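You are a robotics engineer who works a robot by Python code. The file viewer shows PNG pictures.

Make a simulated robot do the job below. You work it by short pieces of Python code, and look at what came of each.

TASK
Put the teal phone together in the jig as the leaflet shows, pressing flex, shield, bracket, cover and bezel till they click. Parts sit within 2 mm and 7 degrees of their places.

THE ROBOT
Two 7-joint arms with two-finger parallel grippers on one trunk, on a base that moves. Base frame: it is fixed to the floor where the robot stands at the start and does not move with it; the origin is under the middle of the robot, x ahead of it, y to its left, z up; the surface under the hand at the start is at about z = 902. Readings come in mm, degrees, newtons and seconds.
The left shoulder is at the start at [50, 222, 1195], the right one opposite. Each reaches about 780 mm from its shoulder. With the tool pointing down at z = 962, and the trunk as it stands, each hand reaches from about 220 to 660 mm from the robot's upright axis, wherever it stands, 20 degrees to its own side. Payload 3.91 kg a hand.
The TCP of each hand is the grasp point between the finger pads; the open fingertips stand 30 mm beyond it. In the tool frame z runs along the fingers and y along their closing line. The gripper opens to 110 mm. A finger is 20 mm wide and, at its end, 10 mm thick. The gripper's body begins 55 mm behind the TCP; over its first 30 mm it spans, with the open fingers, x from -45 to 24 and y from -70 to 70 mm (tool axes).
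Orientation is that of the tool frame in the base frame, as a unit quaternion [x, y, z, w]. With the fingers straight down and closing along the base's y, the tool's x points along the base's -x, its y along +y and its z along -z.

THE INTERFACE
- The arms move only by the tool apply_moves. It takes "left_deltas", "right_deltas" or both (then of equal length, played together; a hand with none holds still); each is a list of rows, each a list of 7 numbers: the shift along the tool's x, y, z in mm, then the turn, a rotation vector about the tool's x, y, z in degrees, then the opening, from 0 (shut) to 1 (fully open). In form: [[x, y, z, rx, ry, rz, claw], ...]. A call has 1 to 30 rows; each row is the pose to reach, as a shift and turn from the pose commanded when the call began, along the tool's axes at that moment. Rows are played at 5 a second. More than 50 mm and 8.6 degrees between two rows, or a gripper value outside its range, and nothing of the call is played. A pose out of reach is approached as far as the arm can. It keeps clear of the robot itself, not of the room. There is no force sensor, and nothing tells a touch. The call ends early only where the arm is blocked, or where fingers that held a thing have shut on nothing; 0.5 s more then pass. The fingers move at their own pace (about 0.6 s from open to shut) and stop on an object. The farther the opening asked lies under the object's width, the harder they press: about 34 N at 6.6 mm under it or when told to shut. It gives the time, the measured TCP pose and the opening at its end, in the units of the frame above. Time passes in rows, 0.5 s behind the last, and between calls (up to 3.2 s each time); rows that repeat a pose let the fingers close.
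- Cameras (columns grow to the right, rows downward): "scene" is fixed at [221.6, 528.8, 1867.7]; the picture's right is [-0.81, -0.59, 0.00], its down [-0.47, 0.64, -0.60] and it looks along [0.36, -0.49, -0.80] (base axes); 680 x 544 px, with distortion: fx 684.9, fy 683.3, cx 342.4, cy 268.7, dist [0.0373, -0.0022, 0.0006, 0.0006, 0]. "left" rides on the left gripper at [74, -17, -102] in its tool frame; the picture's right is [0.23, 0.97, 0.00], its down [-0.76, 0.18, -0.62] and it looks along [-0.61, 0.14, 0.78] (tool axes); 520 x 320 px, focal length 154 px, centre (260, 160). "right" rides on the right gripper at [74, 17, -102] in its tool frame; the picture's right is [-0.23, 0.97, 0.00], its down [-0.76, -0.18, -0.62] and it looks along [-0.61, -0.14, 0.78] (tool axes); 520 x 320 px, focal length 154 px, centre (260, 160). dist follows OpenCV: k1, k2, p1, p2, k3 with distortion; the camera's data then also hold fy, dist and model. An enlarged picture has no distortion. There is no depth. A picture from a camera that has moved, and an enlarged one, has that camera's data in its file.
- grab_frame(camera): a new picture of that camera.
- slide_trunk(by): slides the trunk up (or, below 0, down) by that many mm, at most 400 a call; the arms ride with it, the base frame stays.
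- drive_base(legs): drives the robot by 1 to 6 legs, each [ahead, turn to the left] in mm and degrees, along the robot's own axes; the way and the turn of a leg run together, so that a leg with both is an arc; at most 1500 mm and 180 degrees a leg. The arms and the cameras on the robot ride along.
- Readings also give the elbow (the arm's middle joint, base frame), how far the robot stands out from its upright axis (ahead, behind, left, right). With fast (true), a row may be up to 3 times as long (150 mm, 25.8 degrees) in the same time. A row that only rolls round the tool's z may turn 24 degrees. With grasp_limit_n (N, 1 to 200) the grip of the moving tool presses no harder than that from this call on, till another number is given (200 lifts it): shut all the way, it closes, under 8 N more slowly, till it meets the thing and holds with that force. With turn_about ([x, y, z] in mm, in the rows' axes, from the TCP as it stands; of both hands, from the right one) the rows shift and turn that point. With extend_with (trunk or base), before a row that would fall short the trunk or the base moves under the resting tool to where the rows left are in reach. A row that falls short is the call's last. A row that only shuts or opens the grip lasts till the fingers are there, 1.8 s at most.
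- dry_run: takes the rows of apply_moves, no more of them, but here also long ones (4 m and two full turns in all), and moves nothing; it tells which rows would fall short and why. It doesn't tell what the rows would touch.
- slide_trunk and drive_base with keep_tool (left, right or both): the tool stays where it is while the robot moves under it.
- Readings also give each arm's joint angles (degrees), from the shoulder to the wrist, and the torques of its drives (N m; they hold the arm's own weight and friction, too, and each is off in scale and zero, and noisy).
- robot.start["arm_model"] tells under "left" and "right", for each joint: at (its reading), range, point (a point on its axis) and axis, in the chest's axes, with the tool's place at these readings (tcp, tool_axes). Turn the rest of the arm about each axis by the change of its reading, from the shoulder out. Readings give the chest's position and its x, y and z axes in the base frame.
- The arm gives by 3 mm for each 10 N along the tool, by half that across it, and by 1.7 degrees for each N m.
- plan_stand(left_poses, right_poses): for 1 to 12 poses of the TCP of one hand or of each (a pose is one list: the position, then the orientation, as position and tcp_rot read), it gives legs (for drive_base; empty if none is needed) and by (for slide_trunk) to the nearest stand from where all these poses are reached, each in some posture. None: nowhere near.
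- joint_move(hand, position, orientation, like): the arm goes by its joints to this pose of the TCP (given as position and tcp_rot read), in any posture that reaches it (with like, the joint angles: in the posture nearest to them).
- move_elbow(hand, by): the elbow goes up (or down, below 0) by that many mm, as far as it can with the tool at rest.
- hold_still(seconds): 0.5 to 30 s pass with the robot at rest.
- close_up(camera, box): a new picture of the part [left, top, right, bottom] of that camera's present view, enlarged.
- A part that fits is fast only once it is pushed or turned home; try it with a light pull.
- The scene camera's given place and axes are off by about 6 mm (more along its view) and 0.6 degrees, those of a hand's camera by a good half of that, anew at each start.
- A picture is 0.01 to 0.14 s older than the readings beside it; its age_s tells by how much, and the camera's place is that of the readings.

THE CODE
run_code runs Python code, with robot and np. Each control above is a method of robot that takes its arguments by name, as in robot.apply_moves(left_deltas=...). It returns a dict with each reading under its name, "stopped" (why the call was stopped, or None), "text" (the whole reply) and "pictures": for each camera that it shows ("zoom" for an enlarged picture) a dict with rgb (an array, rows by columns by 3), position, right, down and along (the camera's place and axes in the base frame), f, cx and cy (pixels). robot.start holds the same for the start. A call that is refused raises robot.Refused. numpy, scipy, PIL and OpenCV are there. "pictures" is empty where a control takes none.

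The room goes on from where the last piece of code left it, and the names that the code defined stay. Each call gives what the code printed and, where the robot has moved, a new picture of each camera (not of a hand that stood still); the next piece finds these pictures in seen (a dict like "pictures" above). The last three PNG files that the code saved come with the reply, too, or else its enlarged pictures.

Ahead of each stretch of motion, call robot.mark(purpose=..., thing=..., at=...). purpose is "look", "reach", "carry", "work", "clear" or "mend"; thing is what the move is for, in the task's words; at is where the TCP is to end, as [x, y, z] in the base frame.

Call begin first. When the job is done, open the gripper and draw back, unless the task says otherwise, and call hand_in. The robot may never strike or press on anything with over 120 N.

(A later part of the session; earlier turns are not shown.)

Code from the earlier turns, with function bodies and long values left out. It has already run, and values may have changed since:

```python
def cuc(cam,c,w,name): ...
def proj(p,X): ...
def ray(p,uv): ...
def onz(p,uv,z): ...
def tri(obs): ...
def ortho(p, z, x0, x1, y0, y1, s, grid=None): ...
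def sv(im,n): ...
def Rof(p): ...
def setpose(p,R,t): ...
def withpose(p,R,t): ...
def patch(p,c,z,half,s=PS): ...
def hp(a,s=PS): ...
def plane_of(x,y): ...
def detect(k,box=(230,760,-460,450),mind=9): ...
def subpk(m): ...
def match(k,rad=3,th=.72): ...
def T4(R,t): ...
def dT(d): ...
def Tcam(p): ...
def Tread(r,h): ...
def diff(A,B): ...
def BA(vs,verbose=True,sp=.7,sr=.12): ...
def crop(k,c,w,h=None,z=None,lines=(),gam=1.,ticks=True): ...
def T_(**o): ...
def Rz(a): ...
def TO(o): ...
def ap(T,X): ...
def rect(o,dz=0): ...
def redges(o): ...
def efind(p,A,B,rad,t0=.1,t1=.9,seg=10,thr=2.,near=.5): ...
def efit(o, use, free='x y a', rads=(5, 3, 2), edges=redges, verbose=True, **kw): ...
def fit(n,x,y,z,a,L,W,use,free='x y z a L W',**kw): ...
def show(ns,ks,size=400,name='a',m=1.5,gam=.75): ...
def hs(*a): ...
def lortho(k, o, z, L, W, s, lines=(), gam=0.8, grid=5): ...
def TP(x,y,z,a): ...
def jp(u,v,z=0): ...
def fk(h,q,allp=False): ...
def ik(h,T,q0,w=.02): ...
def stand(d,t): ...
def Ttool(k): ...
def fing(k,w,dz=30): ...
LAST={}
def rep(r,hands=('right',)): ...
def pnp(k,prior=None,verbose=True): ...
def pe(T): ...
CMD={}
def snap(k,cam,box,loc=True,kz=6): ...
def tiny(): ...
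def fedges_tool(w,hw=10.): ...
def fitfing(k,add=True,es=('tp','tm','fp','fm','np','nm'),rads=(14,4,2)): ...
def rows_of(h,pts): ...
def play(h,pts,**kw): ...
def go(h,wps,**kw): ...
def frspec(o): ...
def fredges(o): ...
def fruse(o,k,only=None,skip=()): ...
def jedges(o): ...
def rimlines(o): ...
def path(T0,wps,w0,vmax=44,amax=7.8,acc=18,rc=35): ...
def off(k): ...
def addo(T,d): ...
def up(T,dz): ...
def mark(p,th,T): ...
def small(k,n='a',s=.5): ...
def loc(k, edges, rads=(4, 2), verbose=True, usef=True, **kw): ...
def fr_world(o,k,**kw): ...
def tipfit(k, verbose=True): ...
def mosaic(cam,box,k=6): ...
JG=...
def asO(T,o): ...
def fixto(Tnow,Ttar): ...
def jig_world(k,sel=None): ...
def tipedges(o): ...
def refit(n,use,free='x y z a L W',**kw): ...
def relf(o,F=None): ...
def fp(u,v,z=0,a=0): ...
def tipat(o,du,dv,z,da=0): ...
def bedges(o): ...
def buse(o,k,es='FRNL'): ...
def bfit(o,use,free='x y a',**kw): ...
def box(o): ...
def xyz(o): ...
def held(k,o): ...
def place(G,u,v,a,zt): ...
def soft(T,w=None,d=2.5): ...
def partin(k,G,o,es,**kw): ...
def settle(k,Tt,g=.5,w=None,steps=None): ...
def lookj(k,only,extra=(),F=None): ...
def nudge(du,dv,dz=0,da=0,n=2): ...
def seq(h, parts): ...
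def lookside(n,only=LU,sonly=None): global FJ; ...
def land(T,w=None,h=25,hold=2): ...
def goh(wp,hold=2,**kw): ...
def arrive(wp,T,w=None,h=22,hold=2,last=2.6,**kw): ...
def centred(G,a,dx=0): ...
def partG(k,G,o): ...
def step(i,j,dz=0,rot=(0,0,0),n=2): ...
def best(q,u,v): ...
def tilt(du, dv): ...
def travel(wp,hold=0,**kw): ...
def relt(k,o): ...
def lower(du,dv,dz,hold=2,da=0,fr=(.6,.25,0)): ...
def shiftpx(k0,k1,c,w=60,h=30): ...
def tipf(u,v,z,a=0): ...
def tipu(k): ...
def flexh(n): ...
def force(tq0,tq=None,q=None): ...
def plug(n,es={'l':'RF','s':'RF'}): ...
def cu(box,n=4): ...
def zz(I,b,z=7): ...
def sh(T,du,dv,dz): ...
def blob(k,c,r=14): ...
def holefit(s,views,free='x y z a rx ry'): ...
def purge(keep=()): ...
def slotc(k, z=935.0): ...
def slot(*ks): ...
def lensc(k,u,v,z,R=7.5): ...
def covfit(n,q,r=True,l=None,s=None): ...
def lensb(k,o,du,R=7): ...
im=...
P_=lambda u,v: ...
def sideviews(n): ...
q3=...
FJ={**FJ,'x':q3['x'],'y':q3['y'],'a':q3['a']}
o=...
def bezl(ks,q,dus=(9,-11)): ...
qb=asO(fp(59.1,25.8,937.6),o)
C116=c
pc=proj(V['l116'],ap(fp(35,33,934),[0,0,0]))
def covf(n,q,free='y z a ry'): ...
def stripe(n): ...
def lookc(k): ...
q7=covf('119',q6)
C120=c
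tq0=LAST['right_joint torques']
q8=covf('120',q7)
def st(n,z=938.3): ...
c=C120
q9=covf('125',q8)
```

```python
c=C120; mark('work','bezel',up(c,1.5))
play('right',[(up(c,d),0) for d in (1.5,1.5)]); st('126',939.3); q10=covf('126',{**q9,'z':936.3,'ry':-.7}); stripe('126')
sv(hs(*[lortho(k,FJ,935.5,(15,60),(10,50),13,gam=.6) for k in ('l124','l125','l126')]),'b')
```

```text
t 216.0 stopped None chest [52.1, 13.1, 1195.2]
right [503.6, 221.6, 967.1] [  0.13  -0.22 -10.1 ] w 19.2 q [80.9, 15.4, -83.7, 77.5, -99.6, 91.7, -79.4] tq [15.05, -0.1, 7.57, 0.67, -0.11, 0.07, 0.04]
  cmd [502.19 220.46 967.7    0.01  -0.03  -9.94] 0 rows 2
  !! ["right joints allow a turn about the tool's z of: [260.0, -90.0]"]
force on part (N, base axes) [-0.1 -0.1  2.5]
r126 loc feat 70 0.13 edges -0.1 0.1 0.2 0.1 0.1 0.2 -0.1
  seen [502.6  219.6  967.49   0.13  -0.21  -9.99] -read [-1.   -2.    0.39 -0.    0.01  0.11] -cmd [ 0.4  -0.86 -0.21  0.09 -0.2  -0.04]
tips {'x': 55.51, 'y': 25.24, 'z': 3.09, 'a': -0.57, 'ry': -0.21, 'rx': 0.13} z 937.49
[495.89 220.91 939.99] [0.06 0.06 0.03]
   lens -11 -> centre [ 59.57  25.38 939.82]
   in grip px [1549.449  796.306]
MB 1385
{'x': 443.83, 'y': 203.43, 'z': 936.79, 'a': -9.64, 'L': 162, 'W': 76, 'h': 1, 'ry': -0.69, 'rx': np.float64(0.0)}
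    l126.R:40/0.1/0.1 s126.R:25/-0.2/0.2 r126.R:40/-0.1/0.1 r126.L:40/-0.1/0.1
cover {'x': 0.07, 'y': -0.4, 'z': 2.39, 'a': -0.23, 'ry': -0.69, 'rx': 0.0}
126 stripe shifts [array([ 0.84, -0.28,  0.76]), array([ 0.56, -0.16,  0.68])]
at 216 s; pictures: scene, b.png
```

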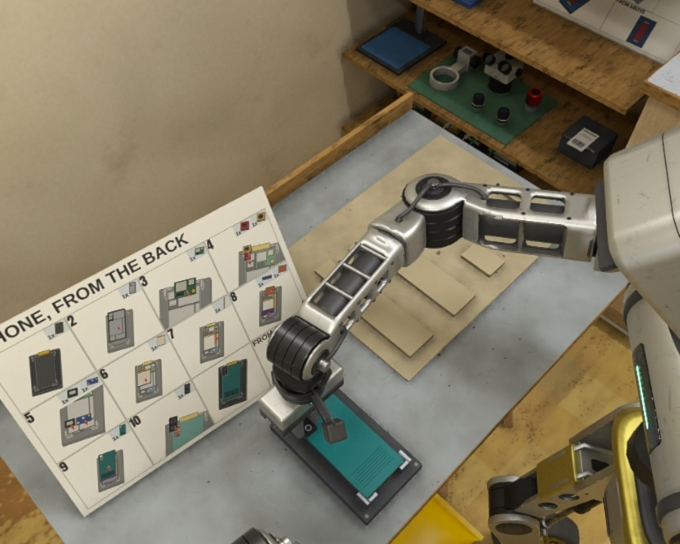

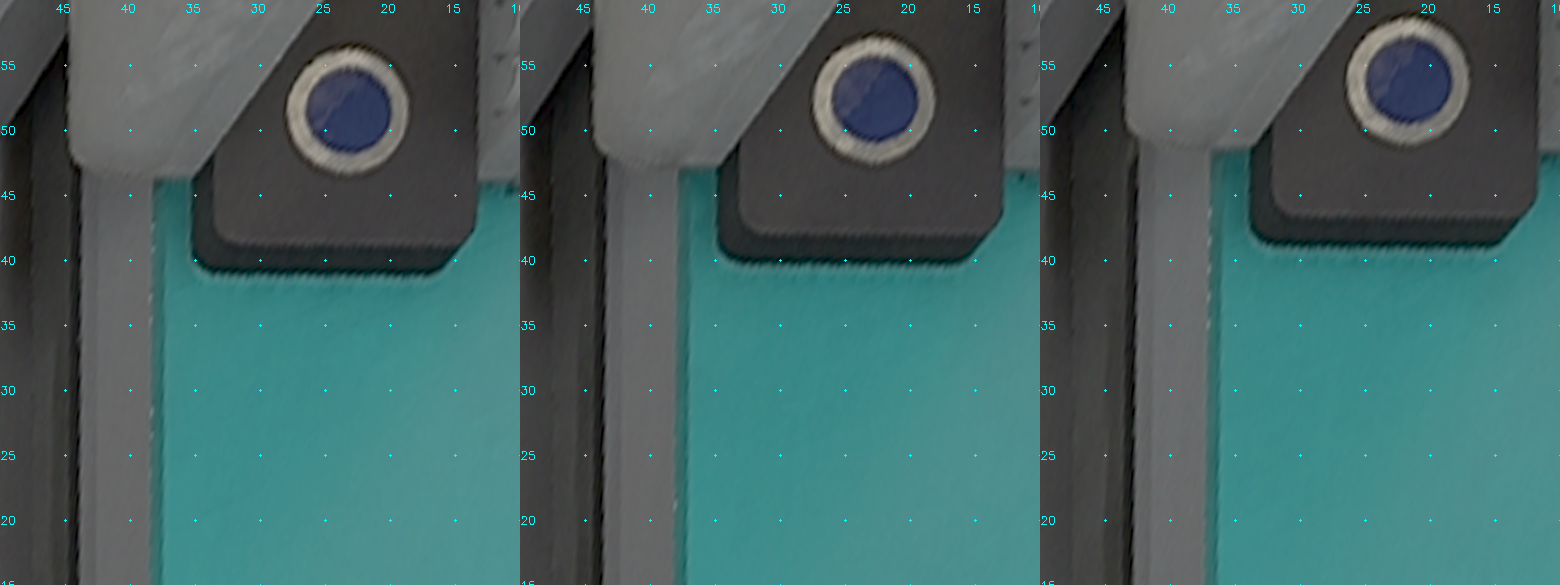

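```python
c=C120; mark('work','bezel',up(c,-.6))
play('right',[(up(c,d),0) for d in (.4,-.7,-1.5,-1.5)]); st('127',937.9); stripe('127'); tiny()
```

```text
t 216.9 stopped None chest [52.3, 13.1, 1195.2]
right [501.7, 219.4, 966.3] [  0.12  -0.1  -10.1 ] w 19.2 q [80.8, 15.3, -83.8, 77.5, -99.7, 91.6, -79.3] tq [13.83, -0.6, 6.86, 0.94, 0.22, -0.03, 0.05]
  cmd [502.19 220.46 964.7    0.01  -0.03  -9.94] 0 rows 4
  !! ["right joints allow a turn about the tool's z of: [260.0, -90.0]"]
force on part (N, base axes) [-1.3  0.2  0.2]
r127 loc feat 65 0.11 edges -0.1 0.1 0.2 0.0 0.2 1.3 -0.1
  seen [502.02 219.93 966.13   0.1   -0.17 -10.04] -read [ 0.32  0.53 -0.17 -0.04 -0.07  0.06] -cmd [-0.17 -0.53  1.43  0.07 -0.16 -0.1 ]
tips {'x': 54.87, 'y': 25.46, 'z': 1.73, 'a': -0.62, 'ry': -0.17, 'rx': 0.1} z 936.13
[495.38 221.2  938.59] [0.04 0.07 0.05]
   lens -11 -> centre [ 59.02  25.57 938.42]
   in grip px [1549.471  796.269]
MB 1406
127 stripe shifts [array([ 0.21, -0.15,  0.08]), array([-0.01, -0.07,  0.07])]
at 217 s; pictures: scene, z.png
```

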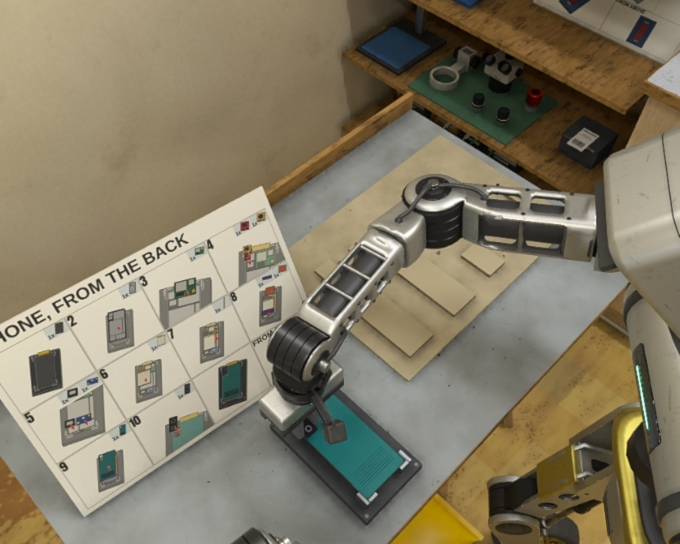

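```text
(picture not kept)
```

```python
c=C120
play('right',[(up(c,d),0) for d in (-2.8,-2.8)]); st('128',937.9)
ztip=Ttool('r128')[2,3]-30
if ztip<935.85:
    Te=TP(440,20,1050,-9.5); mark('clear','teal phone',Te)
    play('right',[(CMD['right'],27)],grasp_limit_n=200)
    pts=[(up(c,2),27),(up(c,8),27)]+path(up(c,8),[(sh(c,-6,-4,35),45),(Te,110)],27)
    t=robot.dry_run(right_deltas=rows_of('right',pts))['text']; assert t.startswith('every row'),t
    play('right',pts)
    sideviews('129')
    qc=efit(q3,{'l129':[('F',.4,.8),('R',.12,.88)],'s129':[('F',.4,.8),('R',.12,.88)]},'x y z a ry',rads=(3,2,1.5),edges=bedges,near=.9)
    FJ={**FJ,'x':qc['x'],'y':qc['y'],'a':qc['a']}; print('phone in jig',relf({**FJ},{**JG,'z':934.4}))
    bezl(['l129','s129'],asO(fp(59,25.9,937.8),o))
    sv(hs(lortho('s129',FJ,935.5,(-100,100),(-55,55),5),lortho('l129',FJ,935.5,(-100,100),(-55,55),5),im),'a')
else: tiny()
```

```text
t 217.4 stopped None chest [52.0, 13.0, 1195.2]
right [502.3, 221.7, 966.1] [ 0.12 -0.1  -9.98] w 19.2 q [80.7, 15.2, -83.8, 77.3, -99.7, 91.6, -79.5] tq [13.08, -0.43, 6.48, 0.52, 0.12, -0.04, -0.02]
  cmd [502.19 220.46 963.4    0.01  -0.03  -9.94] 0 rows 2
  !! ["right joints allow a turn about the tool's z of: [260.0, -90.0]"]
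force on part (N, base axes) [-0.6  0.6 -1.8]
r128 loc feat 66 0.11 edges -0.1 0.1 0.3 0.0 0.1 0.6 -0.1
  seen [502.05 220.04 965.58   0.12  -0.1   -9.95] -read [-0.25 -1.66 -0.52 -0.01  0.    0.04] -cmd [-0.14 -0.42  2.18  0.1  -0.09 -0.  ]
tips {'x': 54.84, 'y': 25.58, 'z': 1.18, 'a': -0.53, 'ry': -0.1, 'rx': 0.12} z 935.58
[495.36 221.31 938.  ] [0.05 0.1  0.04]
   lens -11 -> centre [ 58.98  25.68 937.83]
   in grip px [1549.484  796.276]
MB 1427
t 218.0 stopped None chest [52.0, 13.1, 1195.2]
right [502.4, 222.1, 966.0] [ 0.12 -0.1  -9.98] w 27.5 q [80.7, 15.2, -83.8, 77.2, -99.7, 91.5, -79.5] tq [13.01, -0.14, 5.48, 0.65, 0.08, 0.17, 0.06]
  cmd [502.19 220.46 963.4    0.01  -0.03  -9.94] 27 rows 1
  !! ["right joints allow a turn about the tool's z of: [260.0, -90.0]"]
t 220.7 stopped None chest [51.3, 12.6, 1197.0]
right [439.8, 22.0, 1048.1] [ 0.1   0.12 -9.29] w 108.6 q [85.1, 53.2, -75.3, 126.7, -85.8, 100.3, -68.0] tq [8.96, 0.17, 5.97, -0.42, -0.03, 0.03, 0.02]
  cmd [ 440.    20.  1050.     0.     0.    -9.5] 110.0 rows 11
  !! ["right joints allow a turn about the tool's z of: [240.0, -100.0]"]
{'x': 443.87, 'y': 203.06, 'z': 935.45, 'a': -9.58, 'L': 162, 'W': 76, 'h': 1, 'ry': -0.02, 'rx': np.float64(0.0)}
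    l129.F:13/0.1/0.2 l129.R:40/-0.0/0.0 s129.F:11/-0.0/0.0 s129.R:40/0.0/0.0
phone in jig {'x': -0.35, 'y': -0.34, 'z': 0.0, 'a': -0.1, 'ry': 0.0, 'rx': 0.0}
[515.2  217.4  937.98] [0.01 0.01]
   lens 9 -> centre [ 58.96  26.   937.81]
[495.51 220.82 937.99] [0.01 0.01]
   lens -11 -> centre [ 58.97  26.1  937.82]
at 221 s; pictures: scene, right, a.png
```

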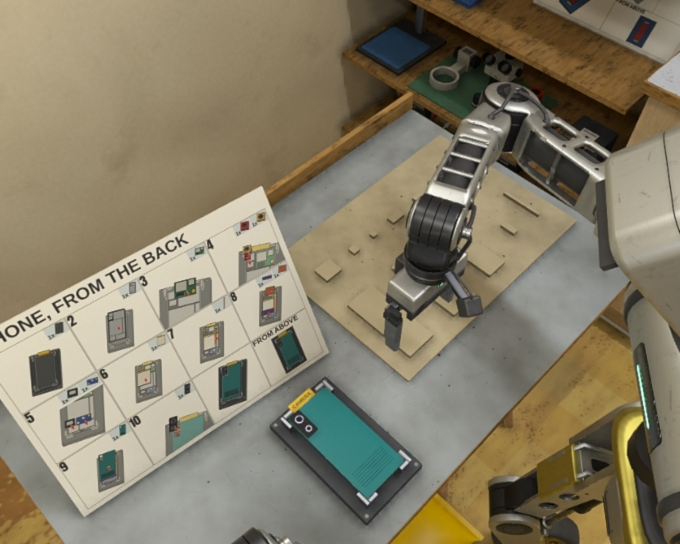

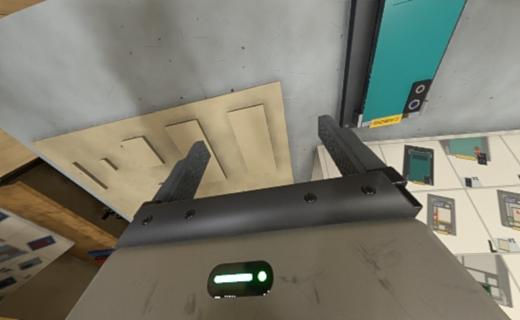

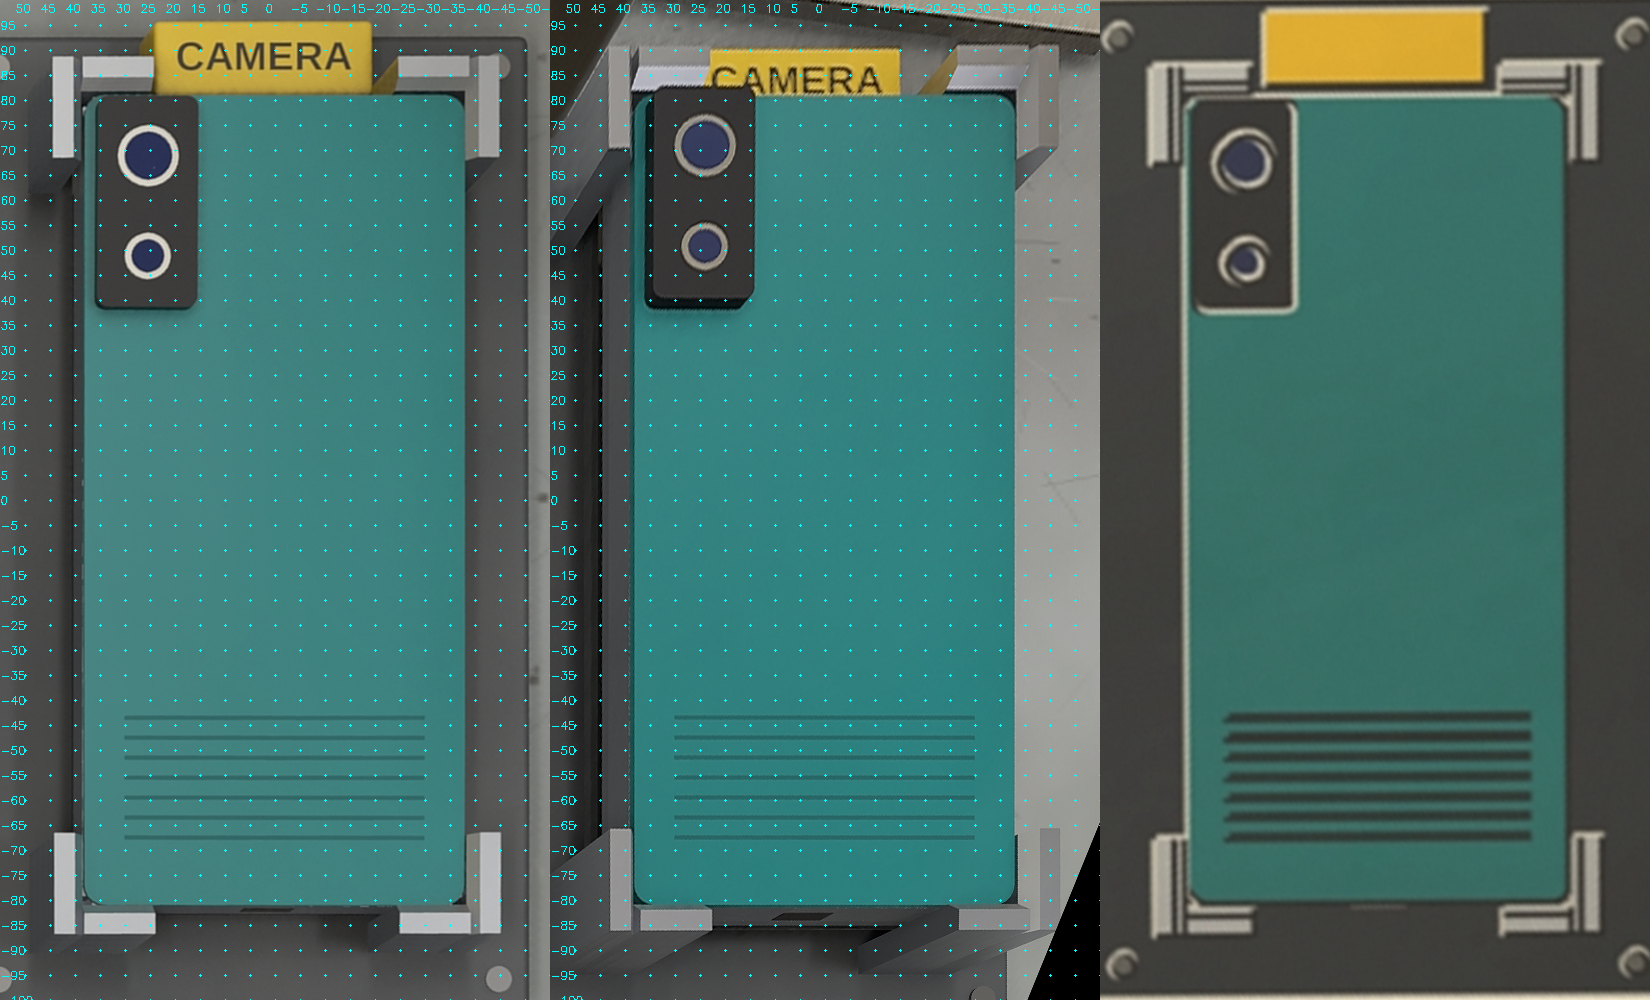

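Request:
hand_in()

```text
Handed in.
```

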